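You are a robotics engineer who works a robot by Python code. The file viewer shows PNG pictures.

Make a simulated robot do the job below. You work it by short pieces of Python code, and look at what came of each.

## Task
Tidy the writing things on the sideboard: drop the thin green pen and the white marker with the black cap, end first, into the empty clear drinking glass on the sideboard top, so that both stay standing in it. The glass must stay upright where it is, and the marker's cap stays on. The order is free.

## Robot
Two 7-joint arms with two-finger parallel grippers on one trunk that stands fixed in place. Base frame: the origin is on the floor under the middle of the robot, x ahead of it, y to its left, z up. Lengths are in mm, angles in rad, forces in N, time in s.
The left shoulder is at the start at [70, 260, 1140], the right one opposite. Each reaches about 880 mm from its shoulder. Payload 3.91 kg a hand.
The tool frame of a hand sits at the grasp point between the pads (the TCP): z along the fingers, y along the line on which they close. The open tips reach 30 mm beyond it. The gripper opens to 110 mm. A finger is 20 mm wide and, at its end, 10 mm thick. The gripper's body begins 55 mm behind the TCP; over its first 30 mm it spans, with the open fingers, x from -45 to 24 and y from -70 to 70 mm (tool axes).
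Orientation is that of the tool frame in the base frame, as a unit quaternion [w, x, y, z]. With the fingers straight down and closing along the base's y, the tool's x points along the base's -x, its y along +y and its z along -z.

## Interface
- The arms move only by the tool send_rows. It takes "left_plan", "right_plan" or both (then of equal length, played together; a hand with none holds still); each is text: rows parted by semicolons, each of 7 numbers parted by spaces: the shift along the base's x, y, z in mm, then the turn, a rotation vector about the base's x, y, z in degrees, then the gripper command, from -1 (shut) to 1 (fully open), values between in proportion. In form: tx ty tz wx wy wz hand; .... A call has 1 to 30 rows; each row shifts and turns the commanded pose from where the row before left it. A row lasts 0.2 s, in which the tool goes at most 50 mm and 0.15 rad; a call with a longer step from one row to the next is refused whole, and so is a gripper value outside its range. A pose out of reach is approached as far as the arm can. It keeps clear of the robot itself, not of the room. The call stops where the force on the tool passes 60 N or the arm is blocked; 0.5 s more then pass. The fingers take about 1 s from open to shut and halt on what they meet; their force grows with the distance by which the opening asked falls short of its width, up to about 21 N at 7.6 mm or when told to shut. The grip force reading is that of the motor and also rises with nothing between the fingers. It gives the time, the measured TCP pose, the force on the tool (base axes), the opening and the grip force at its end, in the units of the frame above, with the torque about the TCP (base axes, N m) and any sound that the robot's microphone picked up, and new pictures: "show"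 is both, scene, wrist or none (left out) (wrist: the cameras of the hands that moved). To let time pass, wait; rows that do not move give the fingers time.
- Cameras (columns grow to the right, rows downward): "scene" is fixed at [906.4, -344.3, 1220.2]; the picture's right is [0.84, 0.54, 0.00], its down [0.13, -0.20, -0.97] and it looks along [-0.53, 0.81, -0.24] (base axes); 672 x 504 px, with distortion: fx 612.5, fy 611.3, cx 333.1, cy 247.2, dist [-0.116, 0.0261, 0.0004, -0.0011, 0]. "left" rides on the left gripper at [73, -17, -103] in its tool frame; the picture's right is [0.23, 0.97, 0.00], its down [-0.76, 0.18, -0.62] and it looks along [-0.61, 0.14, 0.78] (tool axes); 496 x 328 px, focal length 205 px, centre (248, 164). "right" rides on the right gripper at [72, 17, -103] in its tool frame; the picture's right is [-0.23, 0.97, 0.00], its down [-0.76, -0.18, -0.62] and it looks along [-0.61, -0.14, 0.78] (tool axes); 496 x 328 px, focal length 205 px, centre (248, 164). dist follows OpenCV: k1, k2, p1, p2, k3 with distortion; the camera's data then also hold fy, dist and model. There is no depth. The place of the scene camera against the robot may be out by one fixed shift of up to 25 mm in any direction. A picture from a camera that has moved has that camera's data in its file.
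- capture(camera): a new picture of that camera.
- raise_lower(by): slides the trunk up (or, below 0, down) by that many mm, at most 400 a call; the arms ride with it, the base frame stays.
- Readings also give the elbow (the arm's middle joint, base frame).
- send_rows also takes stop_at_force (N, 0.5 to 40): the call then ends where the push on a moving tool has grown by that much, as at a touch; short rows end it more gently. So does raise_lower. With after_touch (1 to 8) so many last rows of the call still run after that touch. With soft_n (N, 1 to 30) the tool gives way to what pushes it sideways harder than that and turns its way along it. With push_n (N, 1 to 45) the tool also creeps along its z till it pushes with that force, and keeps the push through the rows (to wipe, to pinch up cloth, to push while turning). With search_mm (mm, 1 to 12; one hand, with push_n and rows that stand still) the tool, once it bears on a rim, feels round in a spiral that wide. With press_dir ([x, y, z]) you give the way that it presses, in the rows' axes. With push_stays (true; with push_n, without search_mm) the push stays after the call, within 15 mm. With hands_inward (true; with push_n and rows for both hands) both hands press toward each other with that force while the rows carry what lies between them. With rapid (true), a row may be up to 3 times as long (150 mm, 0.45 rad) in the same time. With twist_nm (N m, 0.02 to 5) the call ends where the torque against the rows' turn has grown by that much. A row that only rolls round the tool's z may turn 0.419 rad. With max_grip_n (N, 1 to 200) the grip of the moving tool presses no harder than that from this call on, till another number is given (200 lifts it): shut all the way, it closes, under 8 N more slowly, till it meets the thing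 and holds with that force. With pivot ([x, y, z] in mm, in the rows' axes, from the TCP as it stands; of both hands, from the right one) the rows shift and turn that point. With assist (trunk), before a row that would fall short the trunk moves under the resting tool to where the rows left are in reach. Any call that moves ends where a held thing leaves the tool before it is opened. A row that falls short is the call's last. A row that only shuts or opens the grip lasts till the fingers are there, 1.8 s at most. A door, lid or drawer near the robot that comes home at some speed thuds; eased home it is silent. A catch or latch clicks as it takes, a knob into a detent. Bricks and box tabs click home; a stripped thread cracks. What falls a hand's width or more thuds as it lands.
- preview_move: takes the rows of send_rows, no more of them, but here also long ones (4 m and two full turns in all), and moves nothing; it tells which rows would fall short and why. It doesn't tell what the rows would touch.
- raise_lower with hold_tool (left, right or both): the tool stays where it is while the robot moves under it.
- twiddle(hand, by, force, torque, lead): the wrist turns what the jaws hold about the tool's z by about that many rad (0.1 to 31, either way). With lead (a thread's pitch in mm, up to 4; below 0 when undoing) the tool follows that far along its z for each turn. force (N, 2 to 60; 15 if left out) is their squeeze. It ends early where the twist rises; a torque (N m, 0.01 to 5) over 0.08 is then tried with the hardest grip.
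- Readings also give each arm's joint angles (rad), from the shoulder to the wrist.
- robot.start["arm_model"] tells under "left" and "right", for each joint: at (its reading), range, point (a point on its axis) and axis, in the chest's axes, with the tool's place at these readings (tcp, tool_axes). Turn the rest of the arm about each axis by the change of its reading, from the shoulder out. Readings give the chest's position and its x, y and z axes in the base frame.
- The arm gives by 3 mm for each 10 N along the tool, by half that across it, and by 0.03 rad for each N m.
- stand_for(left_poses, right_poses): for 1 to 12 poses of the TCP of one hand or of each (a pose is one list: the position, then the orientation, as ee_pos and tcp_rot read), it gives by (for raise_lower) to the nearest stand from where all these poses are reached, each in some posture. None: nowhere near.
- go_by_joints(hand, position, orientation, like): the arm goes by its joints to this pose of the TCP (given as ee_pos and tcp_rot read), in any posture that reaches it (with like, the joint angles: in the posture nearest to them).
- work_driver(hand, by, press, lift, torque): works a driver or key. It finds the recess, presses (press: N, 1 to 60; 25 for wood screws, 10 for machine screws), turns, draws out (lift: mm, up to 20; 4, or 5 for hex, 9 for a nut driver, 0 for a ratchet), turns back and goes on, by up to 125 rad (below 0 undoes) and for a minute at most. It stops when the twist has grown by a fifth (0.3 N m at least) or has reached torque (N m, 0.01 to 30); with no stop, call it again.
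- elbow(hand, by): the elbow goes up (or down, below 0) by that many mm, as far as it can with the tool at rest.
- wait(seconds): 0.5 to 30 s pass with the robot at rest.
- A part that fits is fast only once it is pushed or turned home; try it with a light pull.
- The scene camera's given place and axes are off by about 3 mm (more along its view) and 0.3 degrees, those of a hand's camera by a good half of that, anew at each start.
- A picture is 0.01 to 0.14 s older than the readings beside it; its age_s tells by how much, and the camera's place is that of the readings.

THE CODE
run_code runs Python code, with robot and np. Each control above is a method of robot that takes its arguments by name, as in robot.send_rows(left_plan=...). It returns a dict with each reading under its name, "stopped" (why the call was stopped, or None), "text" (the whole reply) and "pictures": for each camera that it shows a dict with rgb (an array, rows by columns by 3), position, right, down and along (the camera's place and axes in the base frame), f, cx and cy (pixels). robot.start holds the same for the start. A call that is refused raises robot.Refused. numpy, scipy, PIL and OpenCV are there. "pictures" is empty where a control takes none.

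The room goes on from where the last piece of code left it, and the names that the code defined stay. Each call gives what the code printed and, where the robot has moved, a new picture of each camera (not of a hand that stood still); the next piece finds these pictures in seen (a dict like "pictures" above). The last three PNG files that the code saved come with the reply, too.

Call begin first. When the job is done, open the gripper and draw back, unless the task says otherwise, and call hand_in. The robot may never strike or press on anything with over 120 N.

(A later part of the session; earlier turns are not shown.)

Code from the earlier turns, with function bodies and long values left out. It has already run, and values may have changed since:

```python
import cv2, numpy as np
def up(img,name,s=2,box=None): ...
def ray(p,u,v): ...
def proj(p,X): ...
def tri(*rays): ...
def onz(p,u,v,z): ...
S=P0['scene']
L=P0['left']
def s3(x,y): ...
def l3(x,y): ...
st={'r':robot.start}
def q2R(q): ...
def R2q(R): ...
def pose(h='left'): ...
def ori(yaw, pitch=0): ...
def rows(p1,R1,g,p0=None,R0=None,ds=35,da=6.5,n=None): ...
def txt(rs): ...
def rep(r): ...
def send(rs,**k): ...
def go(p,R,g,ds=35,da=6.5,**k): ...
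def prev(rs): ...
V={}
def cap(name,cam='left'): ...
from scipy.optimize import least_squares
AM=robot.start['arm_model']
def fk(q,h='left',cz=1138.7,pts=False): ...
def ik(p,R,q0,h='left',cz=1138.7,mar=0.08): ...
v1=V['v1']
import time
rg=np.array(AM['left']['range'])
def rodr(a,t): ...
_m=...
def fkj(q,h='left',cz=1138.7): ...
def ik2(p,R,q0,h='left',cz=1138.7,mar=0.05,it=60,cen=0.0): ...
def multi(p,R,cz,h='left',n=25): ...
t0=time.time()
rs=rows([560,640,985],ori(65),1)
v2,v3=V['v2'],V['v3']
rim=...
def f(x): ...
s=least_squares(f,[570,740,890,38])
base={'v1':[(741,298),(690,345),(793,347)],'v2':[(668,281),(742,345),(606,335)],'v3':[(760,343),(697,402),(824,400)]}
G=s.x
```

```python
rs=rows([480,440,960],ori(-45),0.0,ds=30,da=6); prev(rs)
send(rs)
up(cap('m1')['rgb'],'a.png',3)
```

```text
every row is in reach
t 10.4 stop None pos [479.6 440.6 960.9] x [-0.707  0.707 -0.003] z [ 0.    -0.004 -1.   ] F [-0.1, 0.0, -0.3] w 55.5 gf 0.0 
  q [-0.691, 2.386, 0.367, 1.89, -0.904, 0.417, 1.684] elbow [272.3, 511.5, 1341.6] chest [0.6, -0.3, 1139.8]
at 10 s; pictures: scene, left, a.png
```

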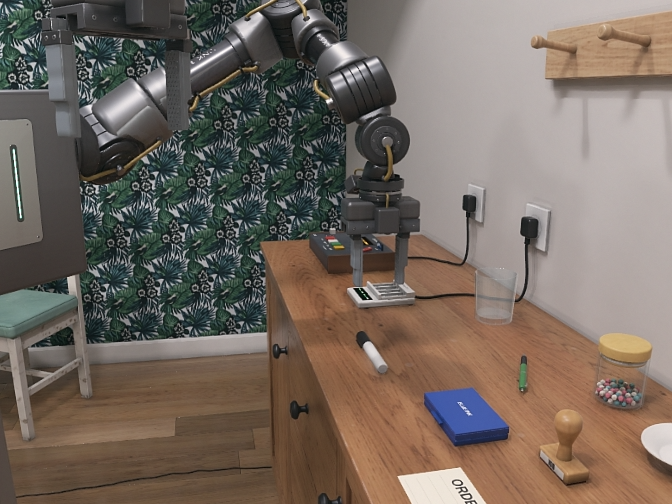

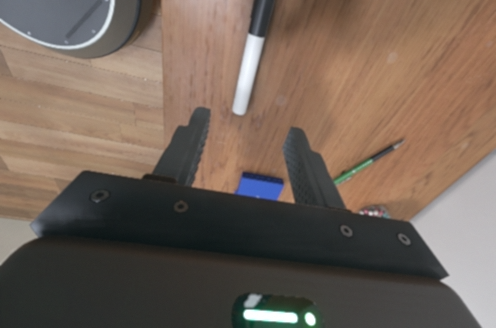

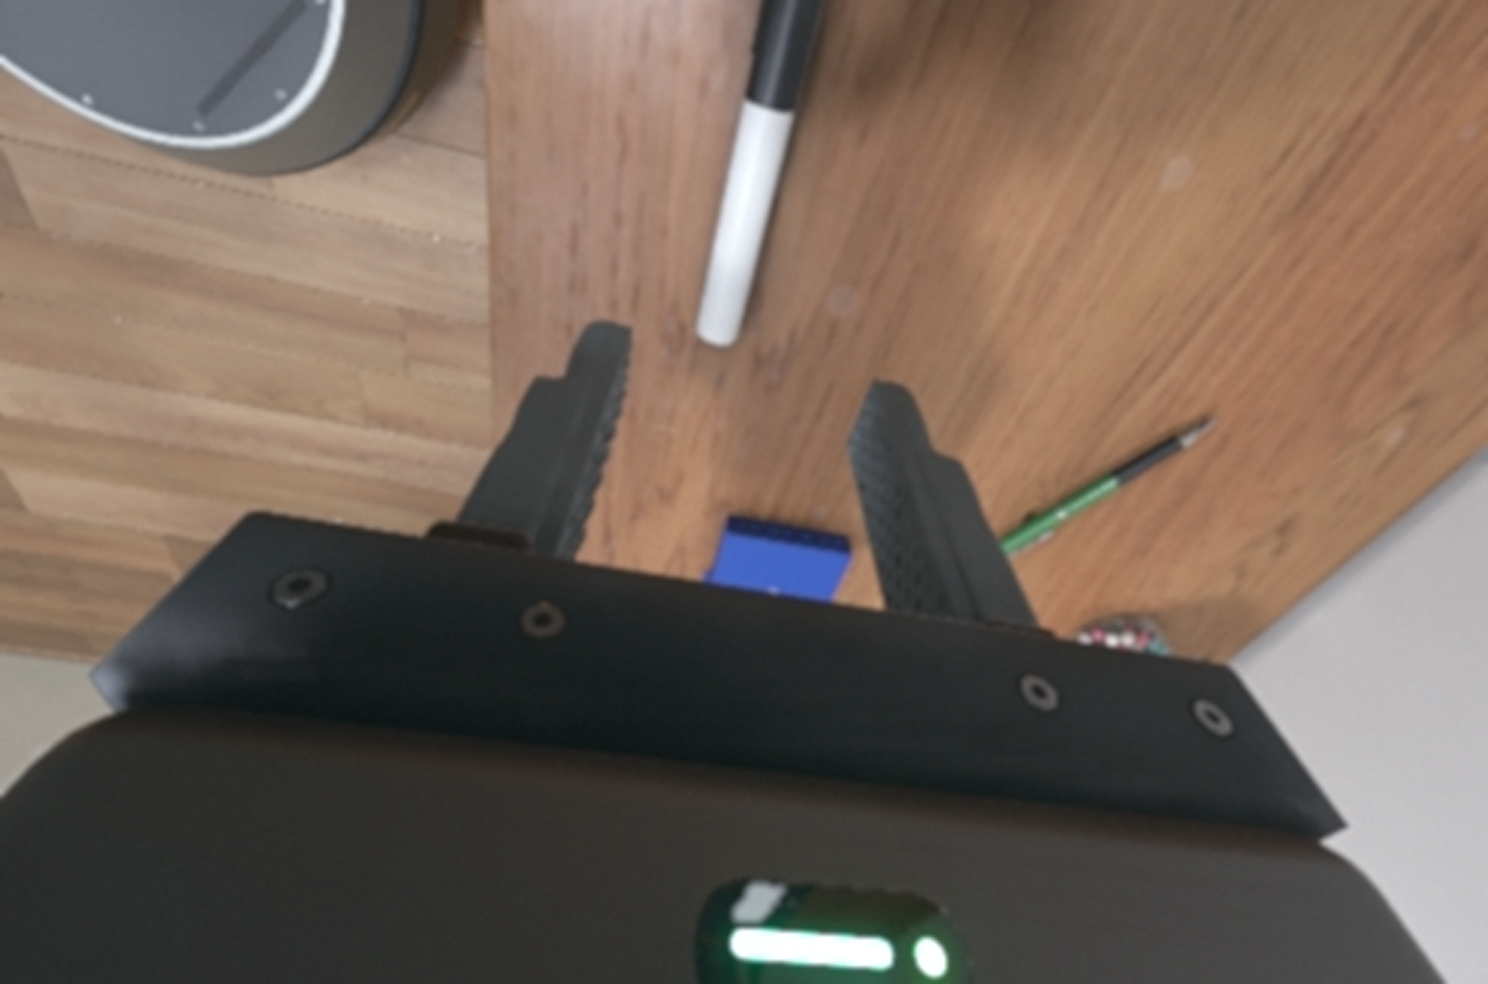

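```python
m1=V['m1']
for nm,uv in [('white end',(717,334)),('junction',(770,108)),('jl',(745,102)),('jr',(795,114)),('cap mid',(795,5))]:
    print(nm,onz(m1,*l3(*uv),807))
print('L: white',onz(L,*l3(615,324),807),'junction',onz(L,*l3(717,260),807),'cap end',onz(L,*l3(779,219),807))
print('spot',onz(m1,*l3(1176,173),798),'tip',onz(m1,*l3(1213,420),803))
go([440,470,900],ori(-45),0.0,ds=25)
up(cap('m2')['rgb'],'a.png',3)
```

```text
white end [508.8 405.6 807. ]
junction [447.1 469.1 807. ]
jl [440.8 462.5 807. ]
jr [453.5 475.8 807. ]
cap mid [426.5 490.8 807. ]
L: white [506.9 405.  807. ] junction [445.9 467.6 807. ] cap end [411.2 501.5 807. ]
spot [551.  593.1 798. ] tip [678.3 589.2 803. ]
t 11.7 stop None pos [438.8 470.3 901.1] x [-0.707  0.707  0.004] z [-0.004  0.002 -1.   ] F [0.5, -1.2, -0.2] w 55.5 gf 0.1 
  q [-0.737, 2.265, 0.284, 1.974, -0.864, 0.251, 1.641] elbow [256.5, 544.7, 1305.6] chest [-1.0, 0.5, 1141.5]
at 12 s; pictures: scene, left, a.png
```

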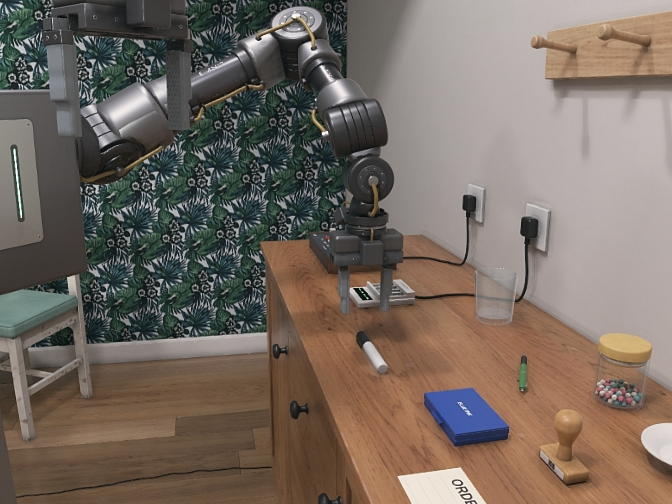

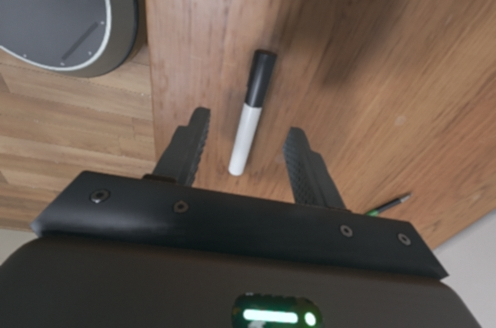

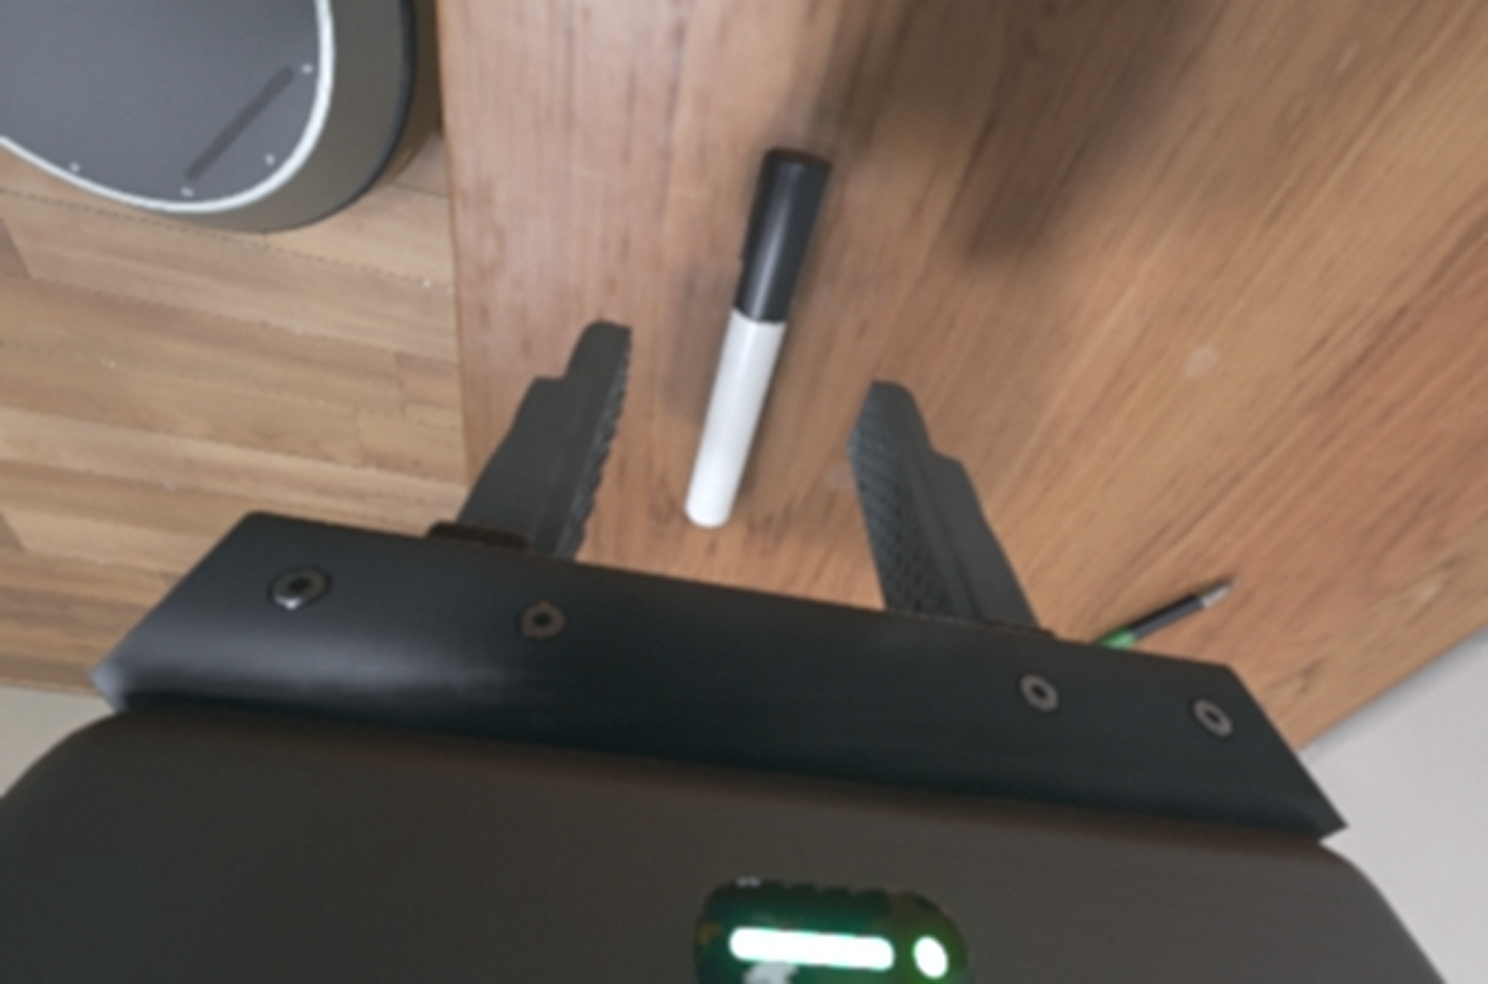

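```python
m2=V['m2']
a=onz(m2,*l3(706,515),808); b=onz(m2,*l3(798,160),808); j=onz(m2,*l3(760,316),808)
print(a,j,b,np.linalg.norm(a-b),np.degrees(np.arctan2(*(a-b)[1::-1])))
print(tri(ray(m2,*l3(706,515)),ray(m1,*l3(717,334)),ray(L,*l3(615,324))))
print('spot',tri(ray(m2,*l3(1201,361)),ray(m1,*l3(1176,173)),ray(v2,*l3(400,127)),ray(v3,*l3(750,83)),ray(v1,*l3(675,90))))
u=(b-a)/np.linalg.norm(b-a)
gp=a+u*28; print(gp)
go([gp[0],gp[1],862],ori(-45.5),-0.1,ds=20)
up(cap('m3')['rgb'],'a.png',3)
```

```text
[509.6 406.1 808. ] [447.3 469.9 808. ] [413.4 502.9 808. ] 136.47226824523727 -45.17812102051455
(array([508.4, 405.6, 807.5]), [1.4, 0.3, 1.6])
spot (array([547.3, 591. , 802.7]), [2.9, 1.2, 2.0, 1.0, 2.2])
[489.86265677 425.96044516 808.        ]
t 13.2 stop None pos [489.4 426.  860.4] x [-0.7    0.714 -0.006] z [ 0.006 -0.002 -1.   ] F [0.0, 0.3, -0.7] w 49.1 gf 0.1 
  q [-0.967, 2.407, 0.403, 1.85, -0.764, 0.237, 1.728] elbow [324.4, 504.2, 1281.8] chest [-1.5, 0.5, 1141.5]
at 13 s; pictures: scene, left, a.png
```

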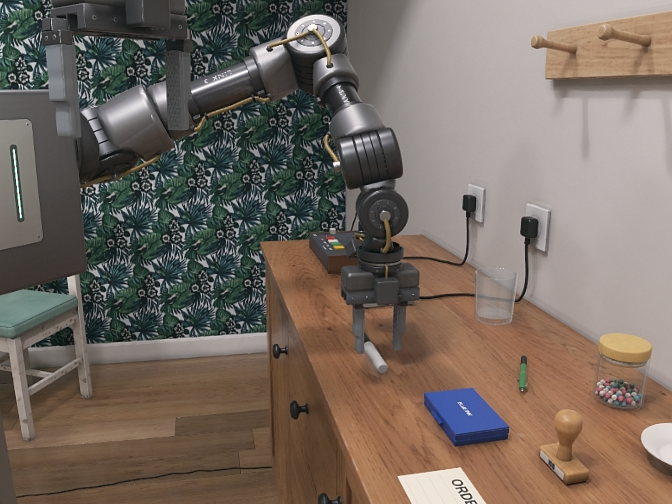

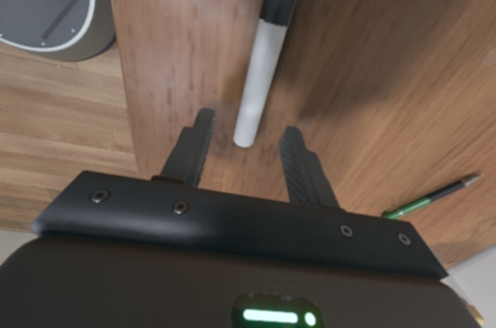

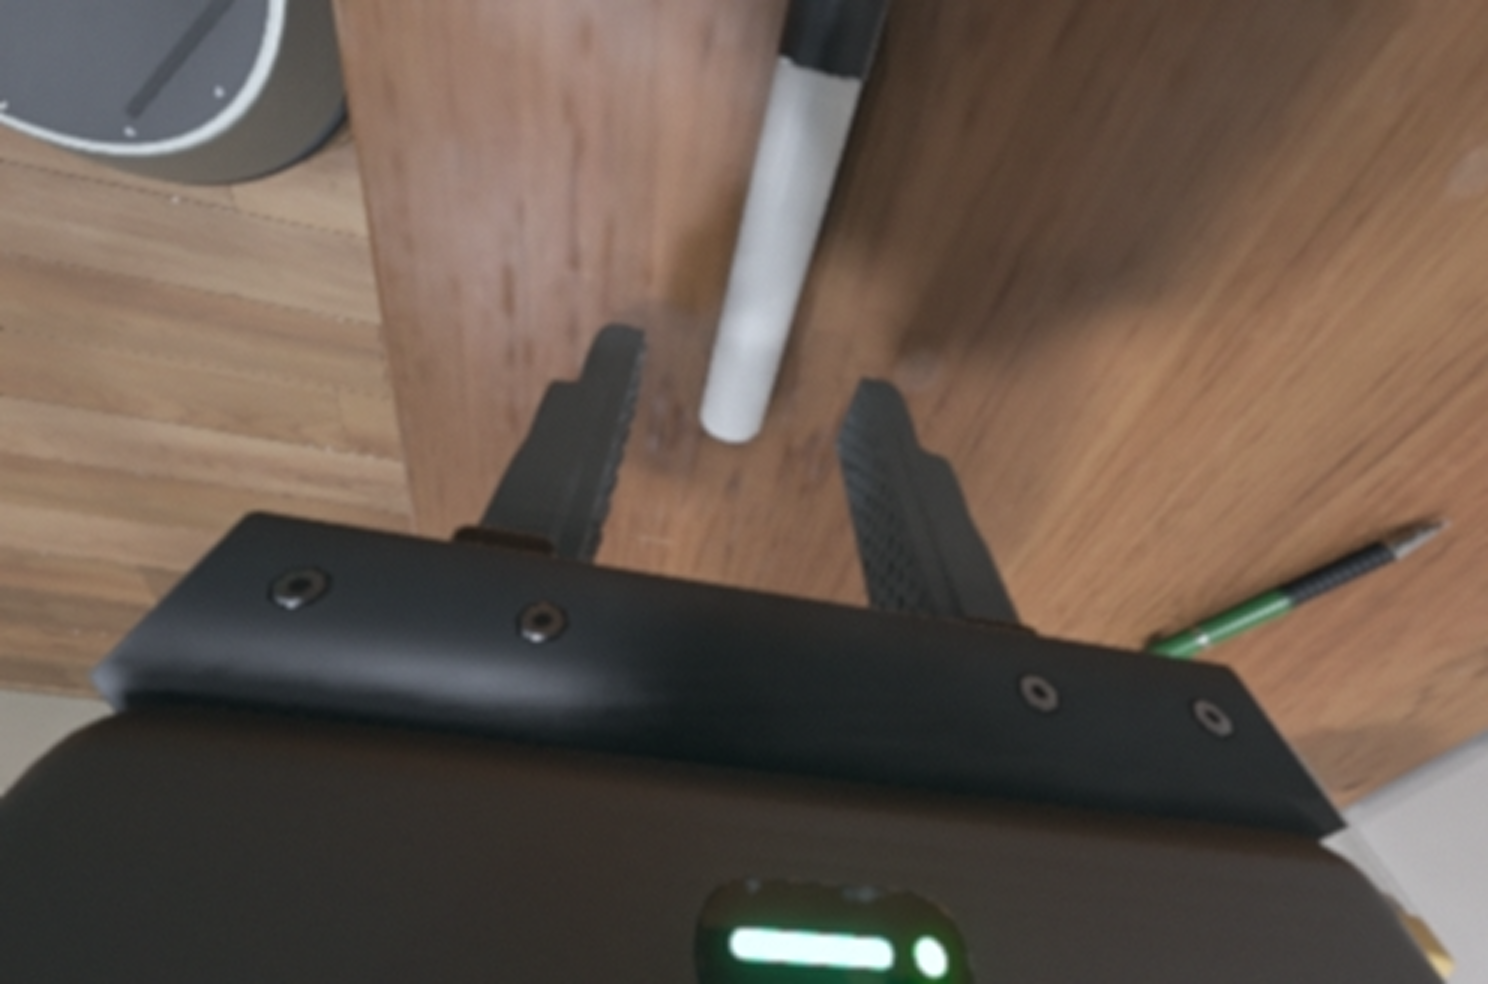

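```python
m3=V['m3']
print(onz(m3,*l3(731,422),808),onz(m3,*l3(820,68),808))
go([489.6,426,840],None,-0.1,ds=10)
r=send([[0,0,-1.5,0,0,0,-0.1]]*12,stop_at_force=3)
print(r['text'])
```

```text
[506.5 410.  808. ] [443.9 473.2 808. ]
t 14.1 stop None pos [490.  425.6 840.2] x [-0.7    0.714 -0.003] z [ 0.004  0.    -1.   ] F [-0.3, -0.1, 0.0] w 49.1 gf 0.1 
  q [-1.019, 2.409, 0.405, 1.831, -0.737, 0.209, 1.724] elbow [332.8, 500.9, 1267.4] chest [-0.9, 0.3, 1141.5]
t 16.4 stop stopped in row 9 (left hand): the force on the tool changed by as much as was asked; the commanded pose now lies on the row's line, as far along as the tool got pos [490.4 426.2 830.5] x [-0.7    0.714 -0.003] z [ 0.004  0.    -1.   ] F [0.6, 0.0, 0.9] w 49.3 gf 0.0 
  q [-1.045, 2.41, 0.405, 1.822, -0.723, 0.195, 1.721] elbow [334.0, 503.0, 1262.5] chest [-1.2, 0.1, 1141.5]
time: 16.4
left_ee_pos: [490.4, 426.2, 830.5]
left_tcp_rot: [0.002, 0.387, 0.922, 0.001]
left_ft_force: [0.6, 0.0, 0.9]
left_ft_torque: [-0.03, 0.05, 0.01]
left_width: 49.3
left_gripper_force: 0.0
left_joint angles: [-1.045, 2.41, 0.405, 1.822, -0.723, 0.195, 1.721]
left_elbow: [334.0, 503.0, 1262.5]
right_ee_pos: [457.2, 9.5, 1210.6]
right_tcp_rot: [-0.001, 0.0, 1.0, 0.001]
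right_ft_force: [0.2, 0.2, -0.3]
right_ft_torque: [0.0, 0.01, -0.02]
right_width: 109.8
right_gripper_force: 0.1
right_joint angles: [2.686, -0.126, -2.217, 1.482, -0.803, 1.166, -3.002]
right_elbow: [249.3, -190.2, 1463.7]
left joints allow a turn about the tool's z of: [4.712, -1.222]
trunk travel left (down, up): [-650.0, 290.0]
chest position: [-1.2, 0.1, 1141.5]
chest axes: [[1.0, 0.0, 0.0], [0.0, 1.0, -0.0001], [0.0, 0.0001, 1.0]]
stopped in row 9 (left hand): the force on the tool changed by as much as was asked; the commanded pose now lies on the row's line, as far along as the tool got
at 16 s; pictures: scene, left
```

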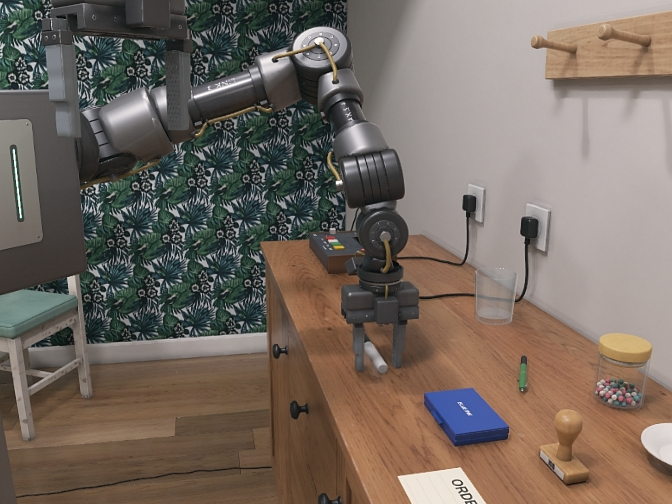

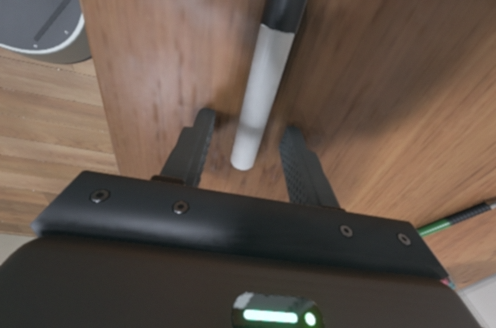

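```python
send([[-0.4,0.2,2,0,0,0,-0.1]])
send([[0,0,0,0,0,0,-0.4],[0,0,0,0,0,0,-0.6],[0,0,0,0,0,0,-1],[0,0,0,0,0,0,-1]])
pg,Rg=pose()
cap('m4')
send([[0,0,5,0,0,0,-1]]*2+[[0,0,15,0,0,0,-1]]*4)
up(cap('m5')['rgb'],'a.png',3)
```

```text
t 16.9 stop None pos [489.9 426.8 832.6] x [-0.7    0.714 -0.005] z [ 0.006 -0.    -1.   ] F [0.6, -0.1, -0.1] w 49.2 gf 0.0 
  q [-1.04, 2.409, 0.405, 1.827, -0.724, 0.194, 1.724] elbow [334.7, 508.4, 1261.3] chest [-1.1, 0.3, 1141.5]
t 18.2 stop None pos [490.1 427.3 832.1] x [-0.7    0.714 -0.003] z [ 0.004  0.    -1.   ] F [-0.3, 0.3, 0.8] w 16.2 gf 20.7 
  q [-1.04, 2.409, 0.405, 1.826, -0.724, 0.195, 1.723] elbow [334.7, 508.4, 1261.3] chest [-1.0, 0.3, 1141.5]
t 19.9 stop None pos [489.7 426.1 902.2] x [-0.7    0.714 -0.005] z [ 0.006 -0.    -1.   ] F [-1.2, -0.5, 0.3] w 16.2 gf 21.6 
  q [-0.859, 2.409, 0.398, 1.873, -0.819, 0.309, 1.728] elbow [308.3, 505.1, 1307.0] chest [-1.3, 0.0, 1141.5]
at 20 s; pictures: scene, left, a.png
```

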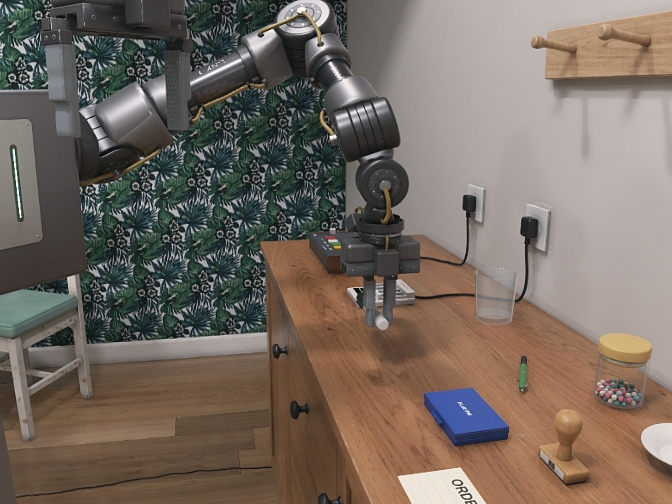

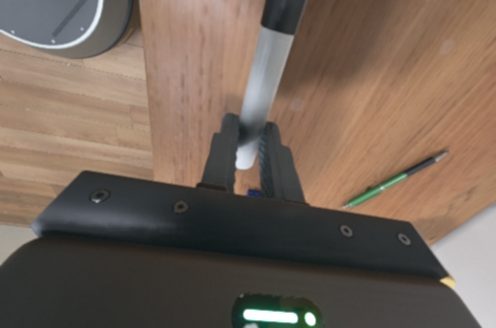

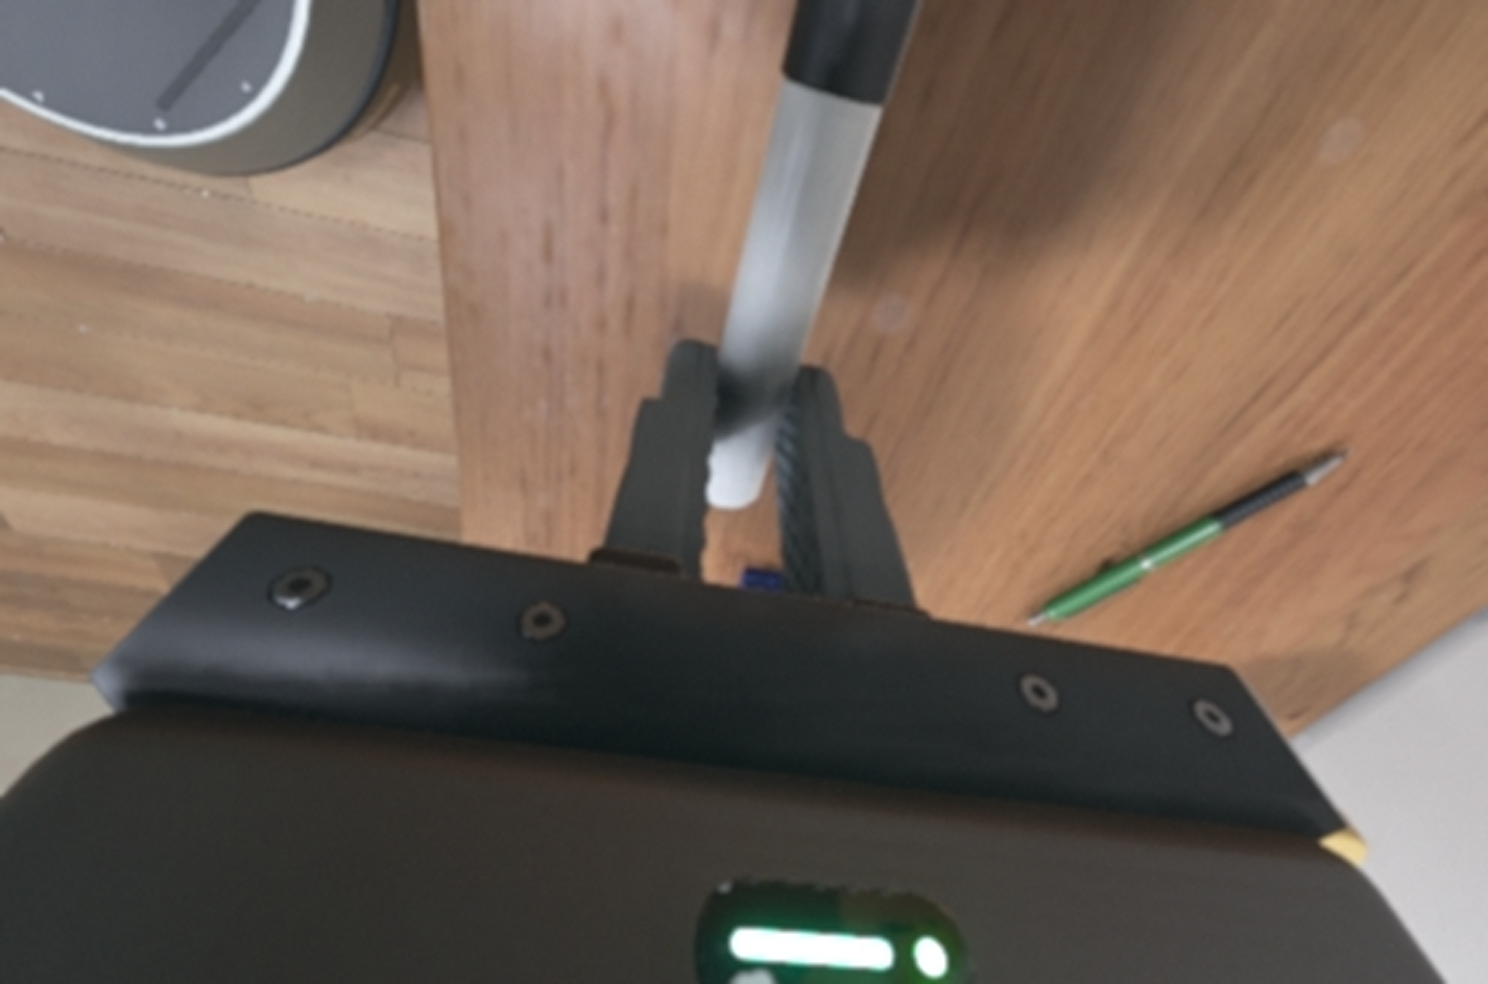

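```python
p0,R0=pose()
r1=rows([470,480,1030],ori(0,15),-1,ds=25,da=5)
r2=rows([490,650,1050],ori(45,72),-1,p0=np.array([470,480,1030.]),R0=ori(0,15),ds=25,da=5)
print(len(r1),len(r2))
prev(r1+r2)
```

```text
10 15
every row is in reach
at 20 s; pictures: scene
```

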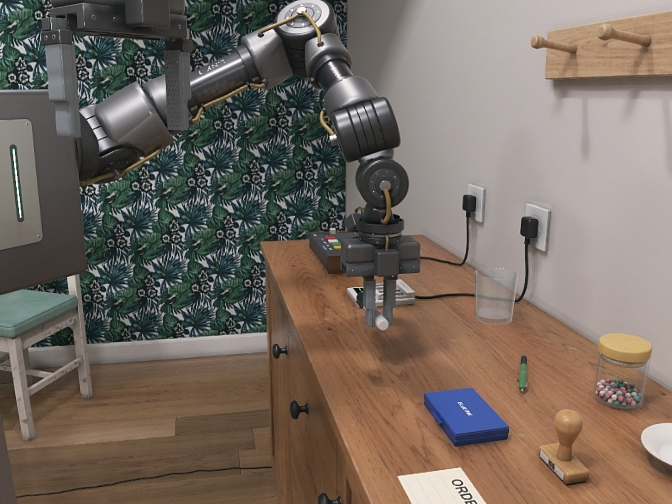

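```python
send(r1); send(r2)
up(cap('m6')['rgb'],'a.png',3)
```

```text
t 22.3 stop None pos [ 470.5  481.4 1029.5] x [-0.968 -0.    -0.252] z [ 0.252 -0.002 -0.968] F [0.2, -0.3, 0.3] w 16.2 gf 21.1 
  q [-0.393, 2.175, 0.365, 1.988, -1.038, 0.286, 2.368] elbow [184.3, 563.6, 1336.1] chest [-1.1, 0.3, 1141.5]
t 24.2 stop stopped in row 8 (left hand): the held thing left the tool; the commanded pose is now the measured one pos [ 479.1  544.3 1036.2] x [-0.791 -0.181 -0.584] z [ 0.542  0.234 -0.807] F [0.1, 0.7, -0.2] w 0.0 gf 15.1 
  q [-0.225, 2.007, 0.258, 2.112, -1.072, -0.202, 2.545] elbow [140.6, 602.7, 1295.7] chest [0.7, -1.3, 1139.2]
  ! heard: thud
at 24 s; pictures: scene, left, a.png
```

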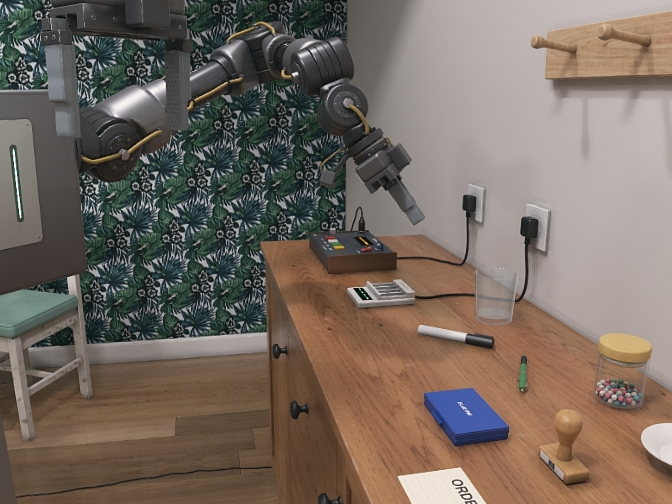

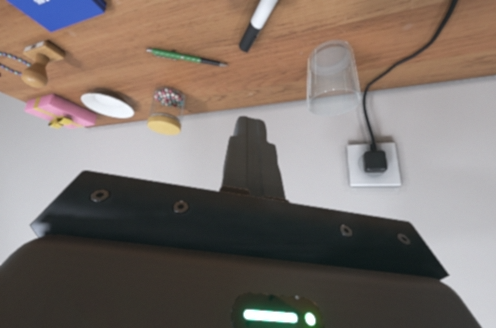

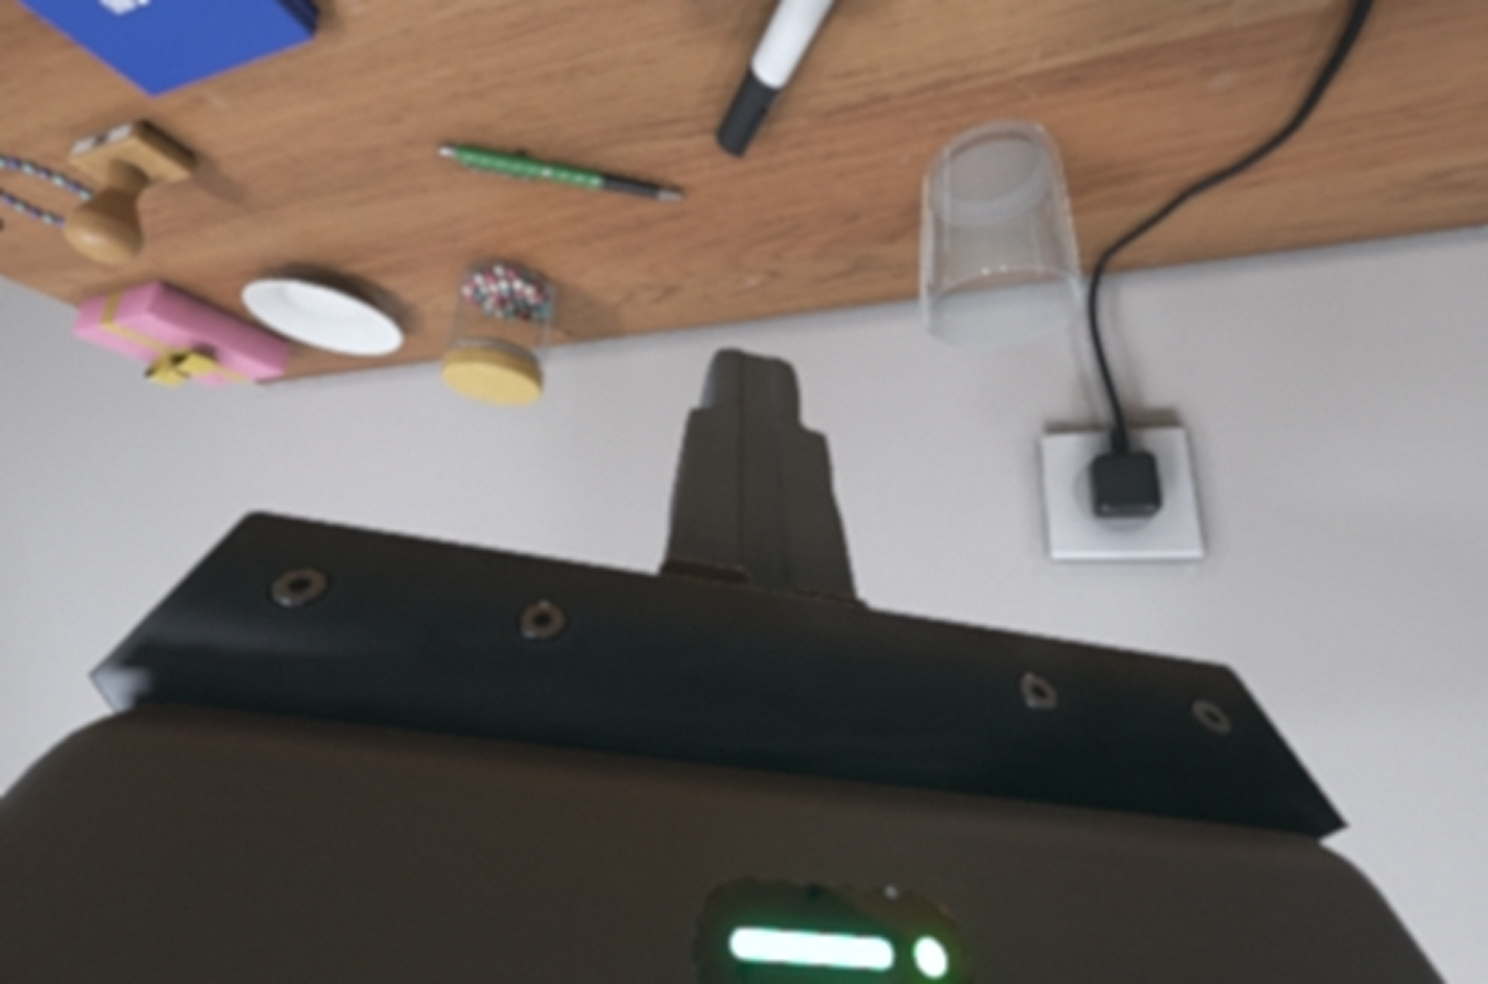

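```python
a=V['m4']['rgb'][0:220,170:340]; b=V['m5']['rgb'][0:220,170:340]
up(np.hstack([a,b]),'a.png',4)
rep(robot.wait(seconds=2))
s2=cap('s2','scene')
up(s2['rgb'],'b.png',4,(380,240,600,420))
```

```text
t 26.4 stop None pos [ 478.5  544.3 1036.8] x [-0.79  -0.183 -0.585] z [ 0.543  0.234 -0.807] F [-0.2, 0.0, -0.7] w 0.0 gf 15.4 
  q [-0.225, 2.007, 0.258, 2.112, -1.072, -0.202, 2.545] elbow [140.6, 602.7, 1295.7] chest [0.1, 0.1, 1140.0]
at 26 s; pictures: scene, a.png, b.png
```

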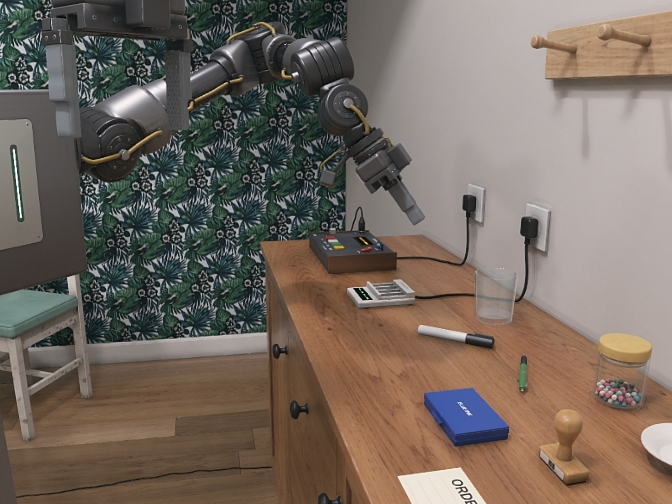

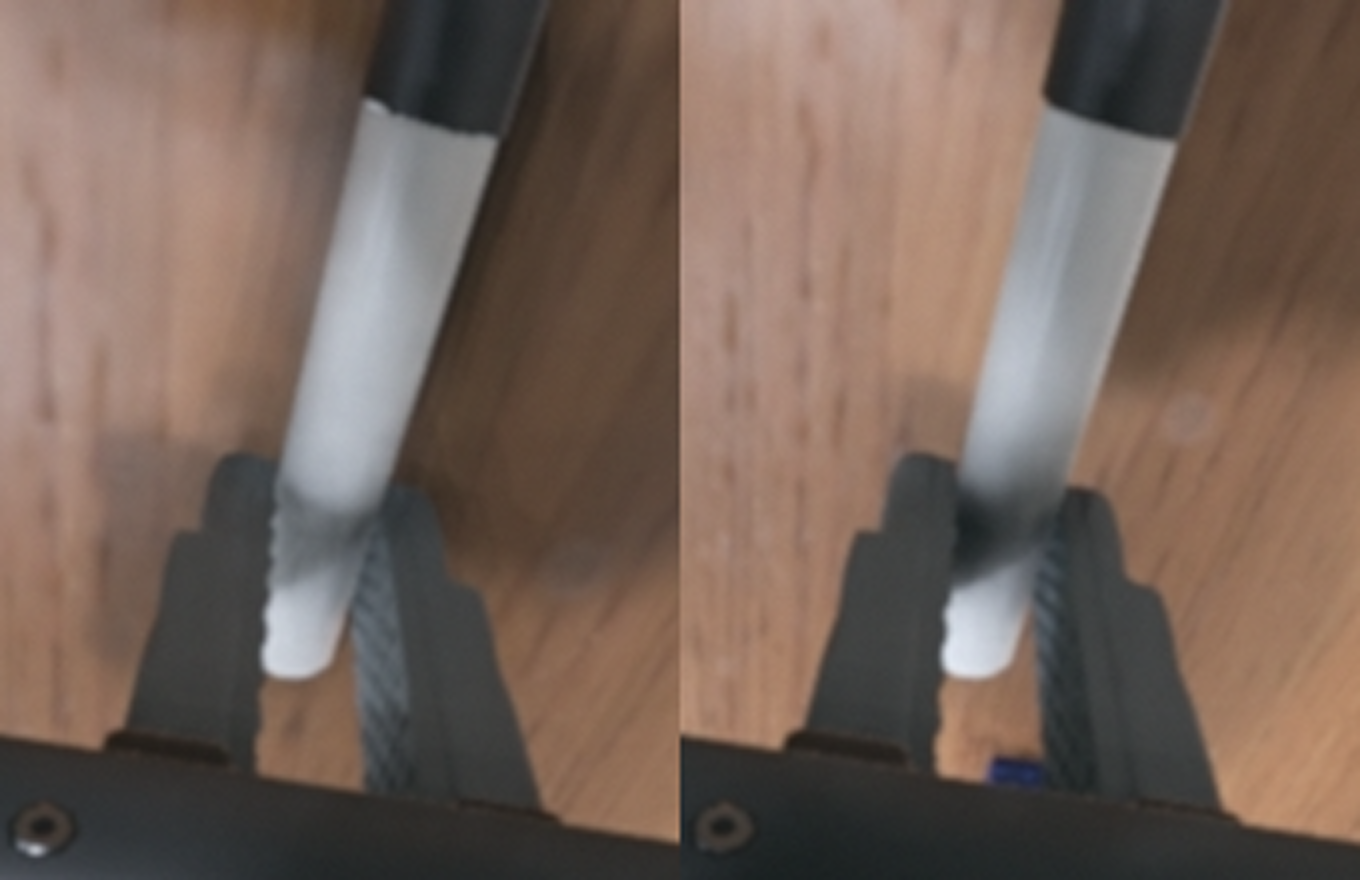

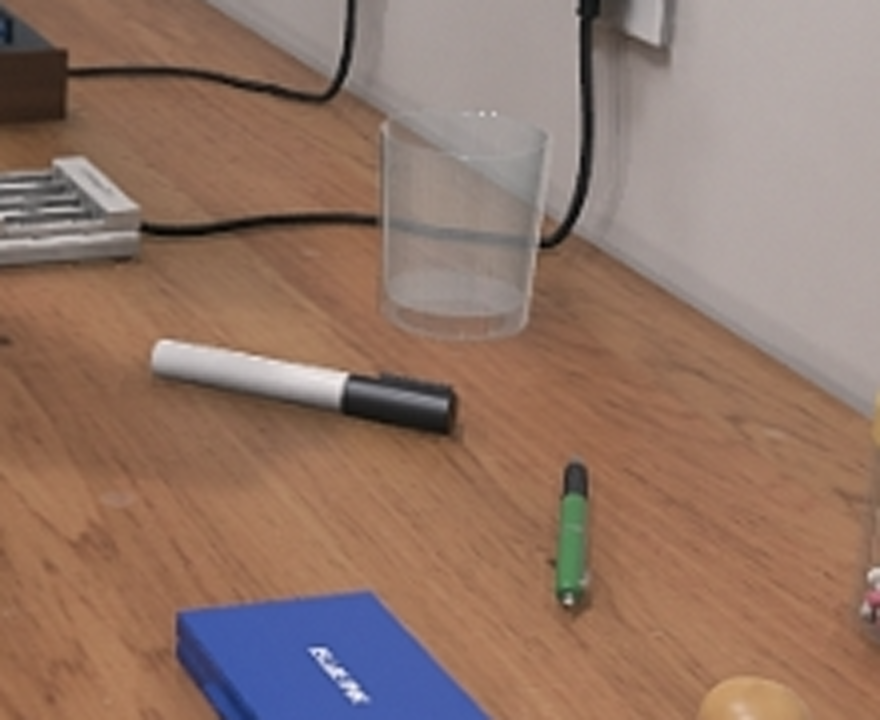

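```python
m6=V['m6']
def s4(x,y): return (380+(x+.5)/4-.5,240+(y+.5)/4-.5)
# fit the scene camera's shift from known points
known=[([508,406,809],s3(248,505)),([413,502.5,810],s3(182,405)),([571,732,893],s4(466,134)),([571,732,800],s4(456,316)),([547.8,590.5,800],s3(461,421))]
def f(d):
    Sx=dict(S);Sx['position']=S['position']+d
    return np.concatenate([proj(Sx,X)-uv for X,uv in known]+[d*0.01])
s=least_squares(f,np.zeros(3));print(s.x.round(1),s.fun.round(1))
SC=dict(S);SC['position']=S['position']+s.x
print('white',onz(SC,*s4(158,358),809),'junction',onz(SC,*s4(345,393),809),'cap',onz(SC,*s4(449,411),810))
print('junction',onz(m6,*l3(768,76),810),'cap',onz(m6,*l3(731,143),810))
print('pen',onz(m6,*l3(440,150),805),onz(m6,*l3(684,196),805))
for cz in (1230,1138,1030):
    print(cz)
    for nm,p,R in [('mk',[585,595,831],ori(0)),('mk hi',[585,595,900],ori(0)),('pen106',[697,500,831],ori(106)),('pen-74',[692,515,831],ori(-74)),('rel',[555,716,915],ori(45,80))]:
        print(' ',nm)
        for o in multi(p,R,cz): print('     ',*o)
```

```text
[  3.7  -7.3 -10.1] [ 0.2  0.7  0.6  0.6 -0.1 -1.3 -0.9 -0.2 -0.   0.1  0.  -0.1 -0.1]
white [484.3 585.4 809. ] junction [570.3 591.  809. ] cap [616.  592.9 810. ]
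junction [574.7 590.8 810. ] cap [618.5 592.6 810. ]
pen [710.4 452.9 805. ] [673.2 586.9 805. ]
1230
  mk
      0.43 [ 0.92  0.59  0.34  0.5  -1.04 -1.5   0.37] [ 333.  479. 1065.]
      0.28 [ 0.76  0.42  0.38  0.88  0.12 -1.73 -0.68] [ 326.  424. 1003.]
      0.27 [ 1.37  0.59 -2.16  0.3  -1.14  0.59  1.46] [ 388.  450. 1148.]
  mk hi
      0.09 [ 0.8   0.44  0.38  1.03  0.02 -1.92 -0.59] [ 332.  431. 1015.]
      0.09 [ 0.92  0.46  0.68  0.8  -0.99 -1.92  0.21] [ 347.  447. 1049.]
      0.08 [ 1.49  0.68 -1.83  0.39 -1.39  0.27  1.3 ] [ 381.  476. 1197.]
  pen106
  pen-74
  rel
      1.03 [ 0.09  0.71  0.03  1.44  0.44 -0.57  0.63] [127. 507. 948.]
      0.84 [ 0.24  1.09 -0.69  1.42  0.63 -0.77  1.18] [ 140.  586. 1048.]
      0.82 [ 0.88  1.24 -1.7   1.42  0.64 -0.94  1.64] [ 186.  607. 1129.]
1138
  mk
      0.05 [ 1.09  0.58  0.58  0.46 -1.42 -1.85  0.65] [ 353.  483. 1019.]
      0.05 [ 1.55  0.72 -1.86  0.47 -1.42  0.26  1.35] [ 374.  486. 1123.]
      0.05 [ 1.55  0.44  1.89  0.47  1.41  0.27 -2.5 ] [ 400.  447. 1123.]
  mk hi
      0.06 [ 1.73  0.4   1.96  0.65  1.41  0.45 -2.63] [ 405.  434. 1180.]
  pen106
      0.37 [ 1.19  0.31  0.1   0.42  0.36 -1.64  1.17] [ 415.  377. 1033.]
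  pen-74
      0.35 [ 1.16  0.38  0.18  0.47 -0.2  -1.66 -1.51] [ 402.  405. 1026.]
  rel
      0.88 [ 0.19  1.22 -0.49  1.63  0.45 -0.92  1.21] [ 124.  611. 1003.]
      0.88 [ 0.91  1.39 -1.47  1.63  0.45 -0.99  1.57] [ 150.  626. 1080.]
      0.87 [ 0.22  0.51  0.43  1.65  0.2  -0.74  0.25] [168. 455. 827.]
1030
  mk
      0.08 [-1.06  2.49  0.24  1.   -0.84  0.84  1.97] [ 350.  484. 1153.]
      0.06 [ 1.83  0.4   2.02  0.68  1.4   0.57 -2.65] [ 399.  434. 1102.]
  mk hi
      0.09 [ 1.99  0.45  2.18  0.67  1.37  0.85 -2.66] [ 379.  446. 1148.]
      0.05 [-1.07  2.52  0.44  0.75 -1.3   0.86  1.58] [ 359.  471. 1157.]
  pen106
      0.2 [ 1.37  0.41  0.23  0.36 -0.71 -1.81  2.1 ] [414. 417. 992.]
      0.09 [ 1.25  0.34  0.03  0.63  0.24 -1.91  1.29] [418. 389. 948.]
  pen-74
      0.25 [ 1.41  0.45  0.19  0.28 -0.73 -1.75 -1.04] [ 409.  428. 1006.]
      0.13 [ 1.3   0.36 -0.05  0.53  0.49 -1.88 -2.09] [420. 391. 964.]
  rel
      0.74 [ 1.31  1.51 -1.53  1.77 -0.03 -1.04  1.75] [ 124.  636. 1017.]
      0.74 [ 0.12  1.26 -0.06  1.77  0.02 -1.04  1.3 ] [115. 619. 917.]
      0.74 [ 0.4   0.52  0.51  1.77  0.11 -1.01  0.13] [221. 461. 746.]
at 26 s; pictures: none, as the robot has not moved
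```

```python
rep(robot.raise_lower(by=110))
rs=rows([560,610,1100],ori(30,75),-0.2); prev(rs); send(rs)
r=robot.elbow(hand='left',by=-200); rep(r); print(r['text'].split('\n')[-1])
```

```text
t 28.3 stop None pos [ 477.2  544.  1146.7] x [-0.79  -0.183 -0.585] z [ 0.543  0.234 -0.807] F [-0.1, -0.9, -0.2] w 0.0 gf 15.4 
  q [-0.222, 2.011, 0.257, 2.114, -1.07, -0.199, 2.546] elbow [133.8, 597.1, 1407.4] chest [0.9, -0.3, 1249.1]
every row is in reach
t 30.4 stop None pos [ 559.4  610.8 1100.8] x [-0.228 -0.13  -0.965] z [ 0.834  0.486 -0.262] F [0.0, -0.4, 1.0] w 44.2 gf 0.0 
  q [-0.712, 1.784, 0.243, 1.986, 0.072, -0.993, 1.916] elbow [147.8, 629.7, 1293.7] chest [-1.0, -0.2, 1249.0]
t 31.6 stop None pos [ 559.7  610.9 1100.4] x [-0.228 -0.129 -0.965] z [ 0.837  0.48  -0.262] F [0.0, -0.7, -0.5] w 44.2 gf 0.0 
  q [-0.941, 1.688, 0.583, 1.99, -0.003, -0.991, 1.831] elbow [131.8, 636.8, 1262.7] chest [-0.1, 0.5, 1246.7]
chest axes: [[1.0, 0.0, 0.0], [0.0, 1.0, -0.0006], [0.0, 0.0006, 1.0]]
at 32 s; pictures: scene, right, left
```

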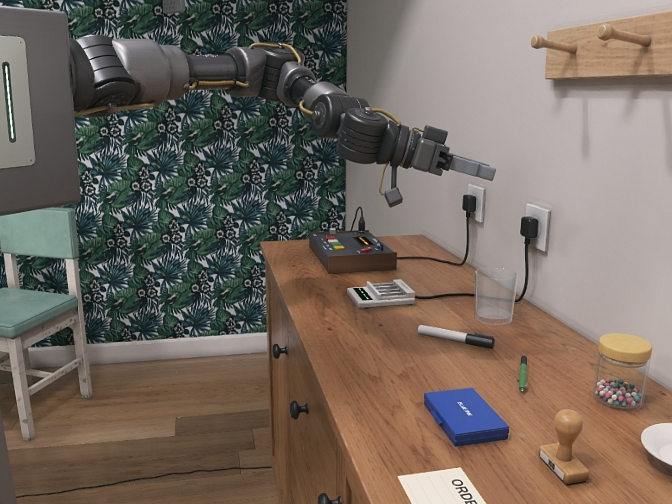

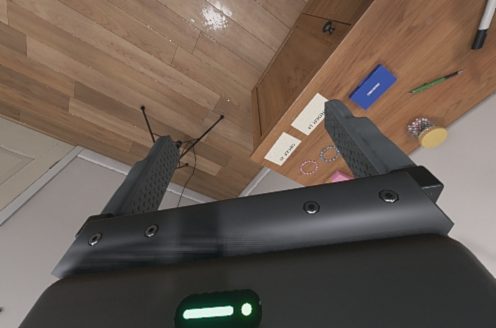

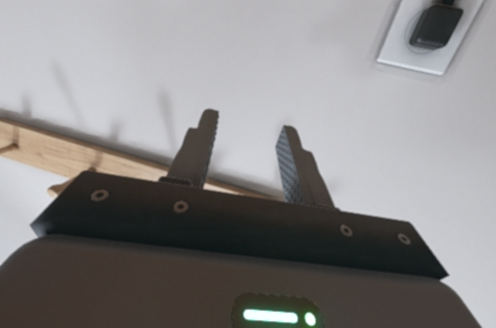

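```python
q0=np.array(st['r']['left_joint angles']); cz=st['r']['chest position'][2]
pt=np.array([560,610,1100.]);Rt=ori(30,75)
for seed in ([0.2,0.7,0.1,1.9,0.3,-0.9,0.6],[0.3,0.5,0.4,1.9,0.1,-0.9,0.2]):
    qt,e,P=ik2(pt,Rt,np.array(seed),cz=cz); print(qt.round(2),e,P[3].round())
    for s in np.linspace(0,1,6):
        X,RR,P,J=fkj(q0+(qt-q0)*s,cz=cz); print('   ',X.round(),RR[:,2].round(2),P[3].round(),P[5].round())
```

```text
[ 0.15  0.79  0.34  1.98 -0.41 -1.05  0.99] 0.05728233211667277 [137. 535. 994.]
    [ 560.  610. 1101.] [ 0.84  0.48 -0.26] [ 135.  634. 1262.] [ 401.  518. 1151.]
    [ 527.  660. 1123.] [ 0.79  0.58 -0.23] [  85.  639. 1223.] [ 377.  551. 1166.]
    [ 503.  686. 1122.] [ 0.75  0.62 -0.23] [  57.  631. 1166.] [ 360.  568. 1165.]
    [ 499.  686. 1108.] [ 0.74  0.62 -0.25] [  56.  610. 1101.] [ 358.  568. 1156.]
    [ 519.  660. 1096.] [ 0.77  0.57 -0.27] [  84.  578. 1040.] [ 372.  551. 1147.]
    [ 560.  610. 1100.] [ 0.84  0.48 -0.26] [137. 535. 994.] [ 401.  518. 1149.]
[ 0.32  0.44  0.61  1.98 -0.53 -1.1   0.58] 0.02855667114024809 [199. 438. 937.]
    [ 560.  610. 1101.] [ 0.84  0.48 -0.26] [ 135.  634. 1262.] [ 401.  518. 1151.]
    [ 515.  678. 1138.] [ 0.76  0.61 -0.2 ] [  69.  637. 1205.] [ 369.  562. 1176.]
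    [ 478.  714. 1136.] [ 0.71  0.68 -0.2 ] [  41.  618. 1123.] [ 344.  585. 1175.]
    [ 472.  714. 1113.] [ 0.69  0.68 -0.24] [  57.  576. 1037.] [ 340.  585. 1159.]
    [ 501.  678. 1093.] [ 0.74  0.61 -0.28] [114. 515. 969.] [ 360.  562. 1145.]
    [ 560.  610. 1100.] [ 0.84  0.48 -0.26] [199. 438. 937.] [ 401.  518. 1149.]
at 32 s; pictures: none, as the robot has not moved
```

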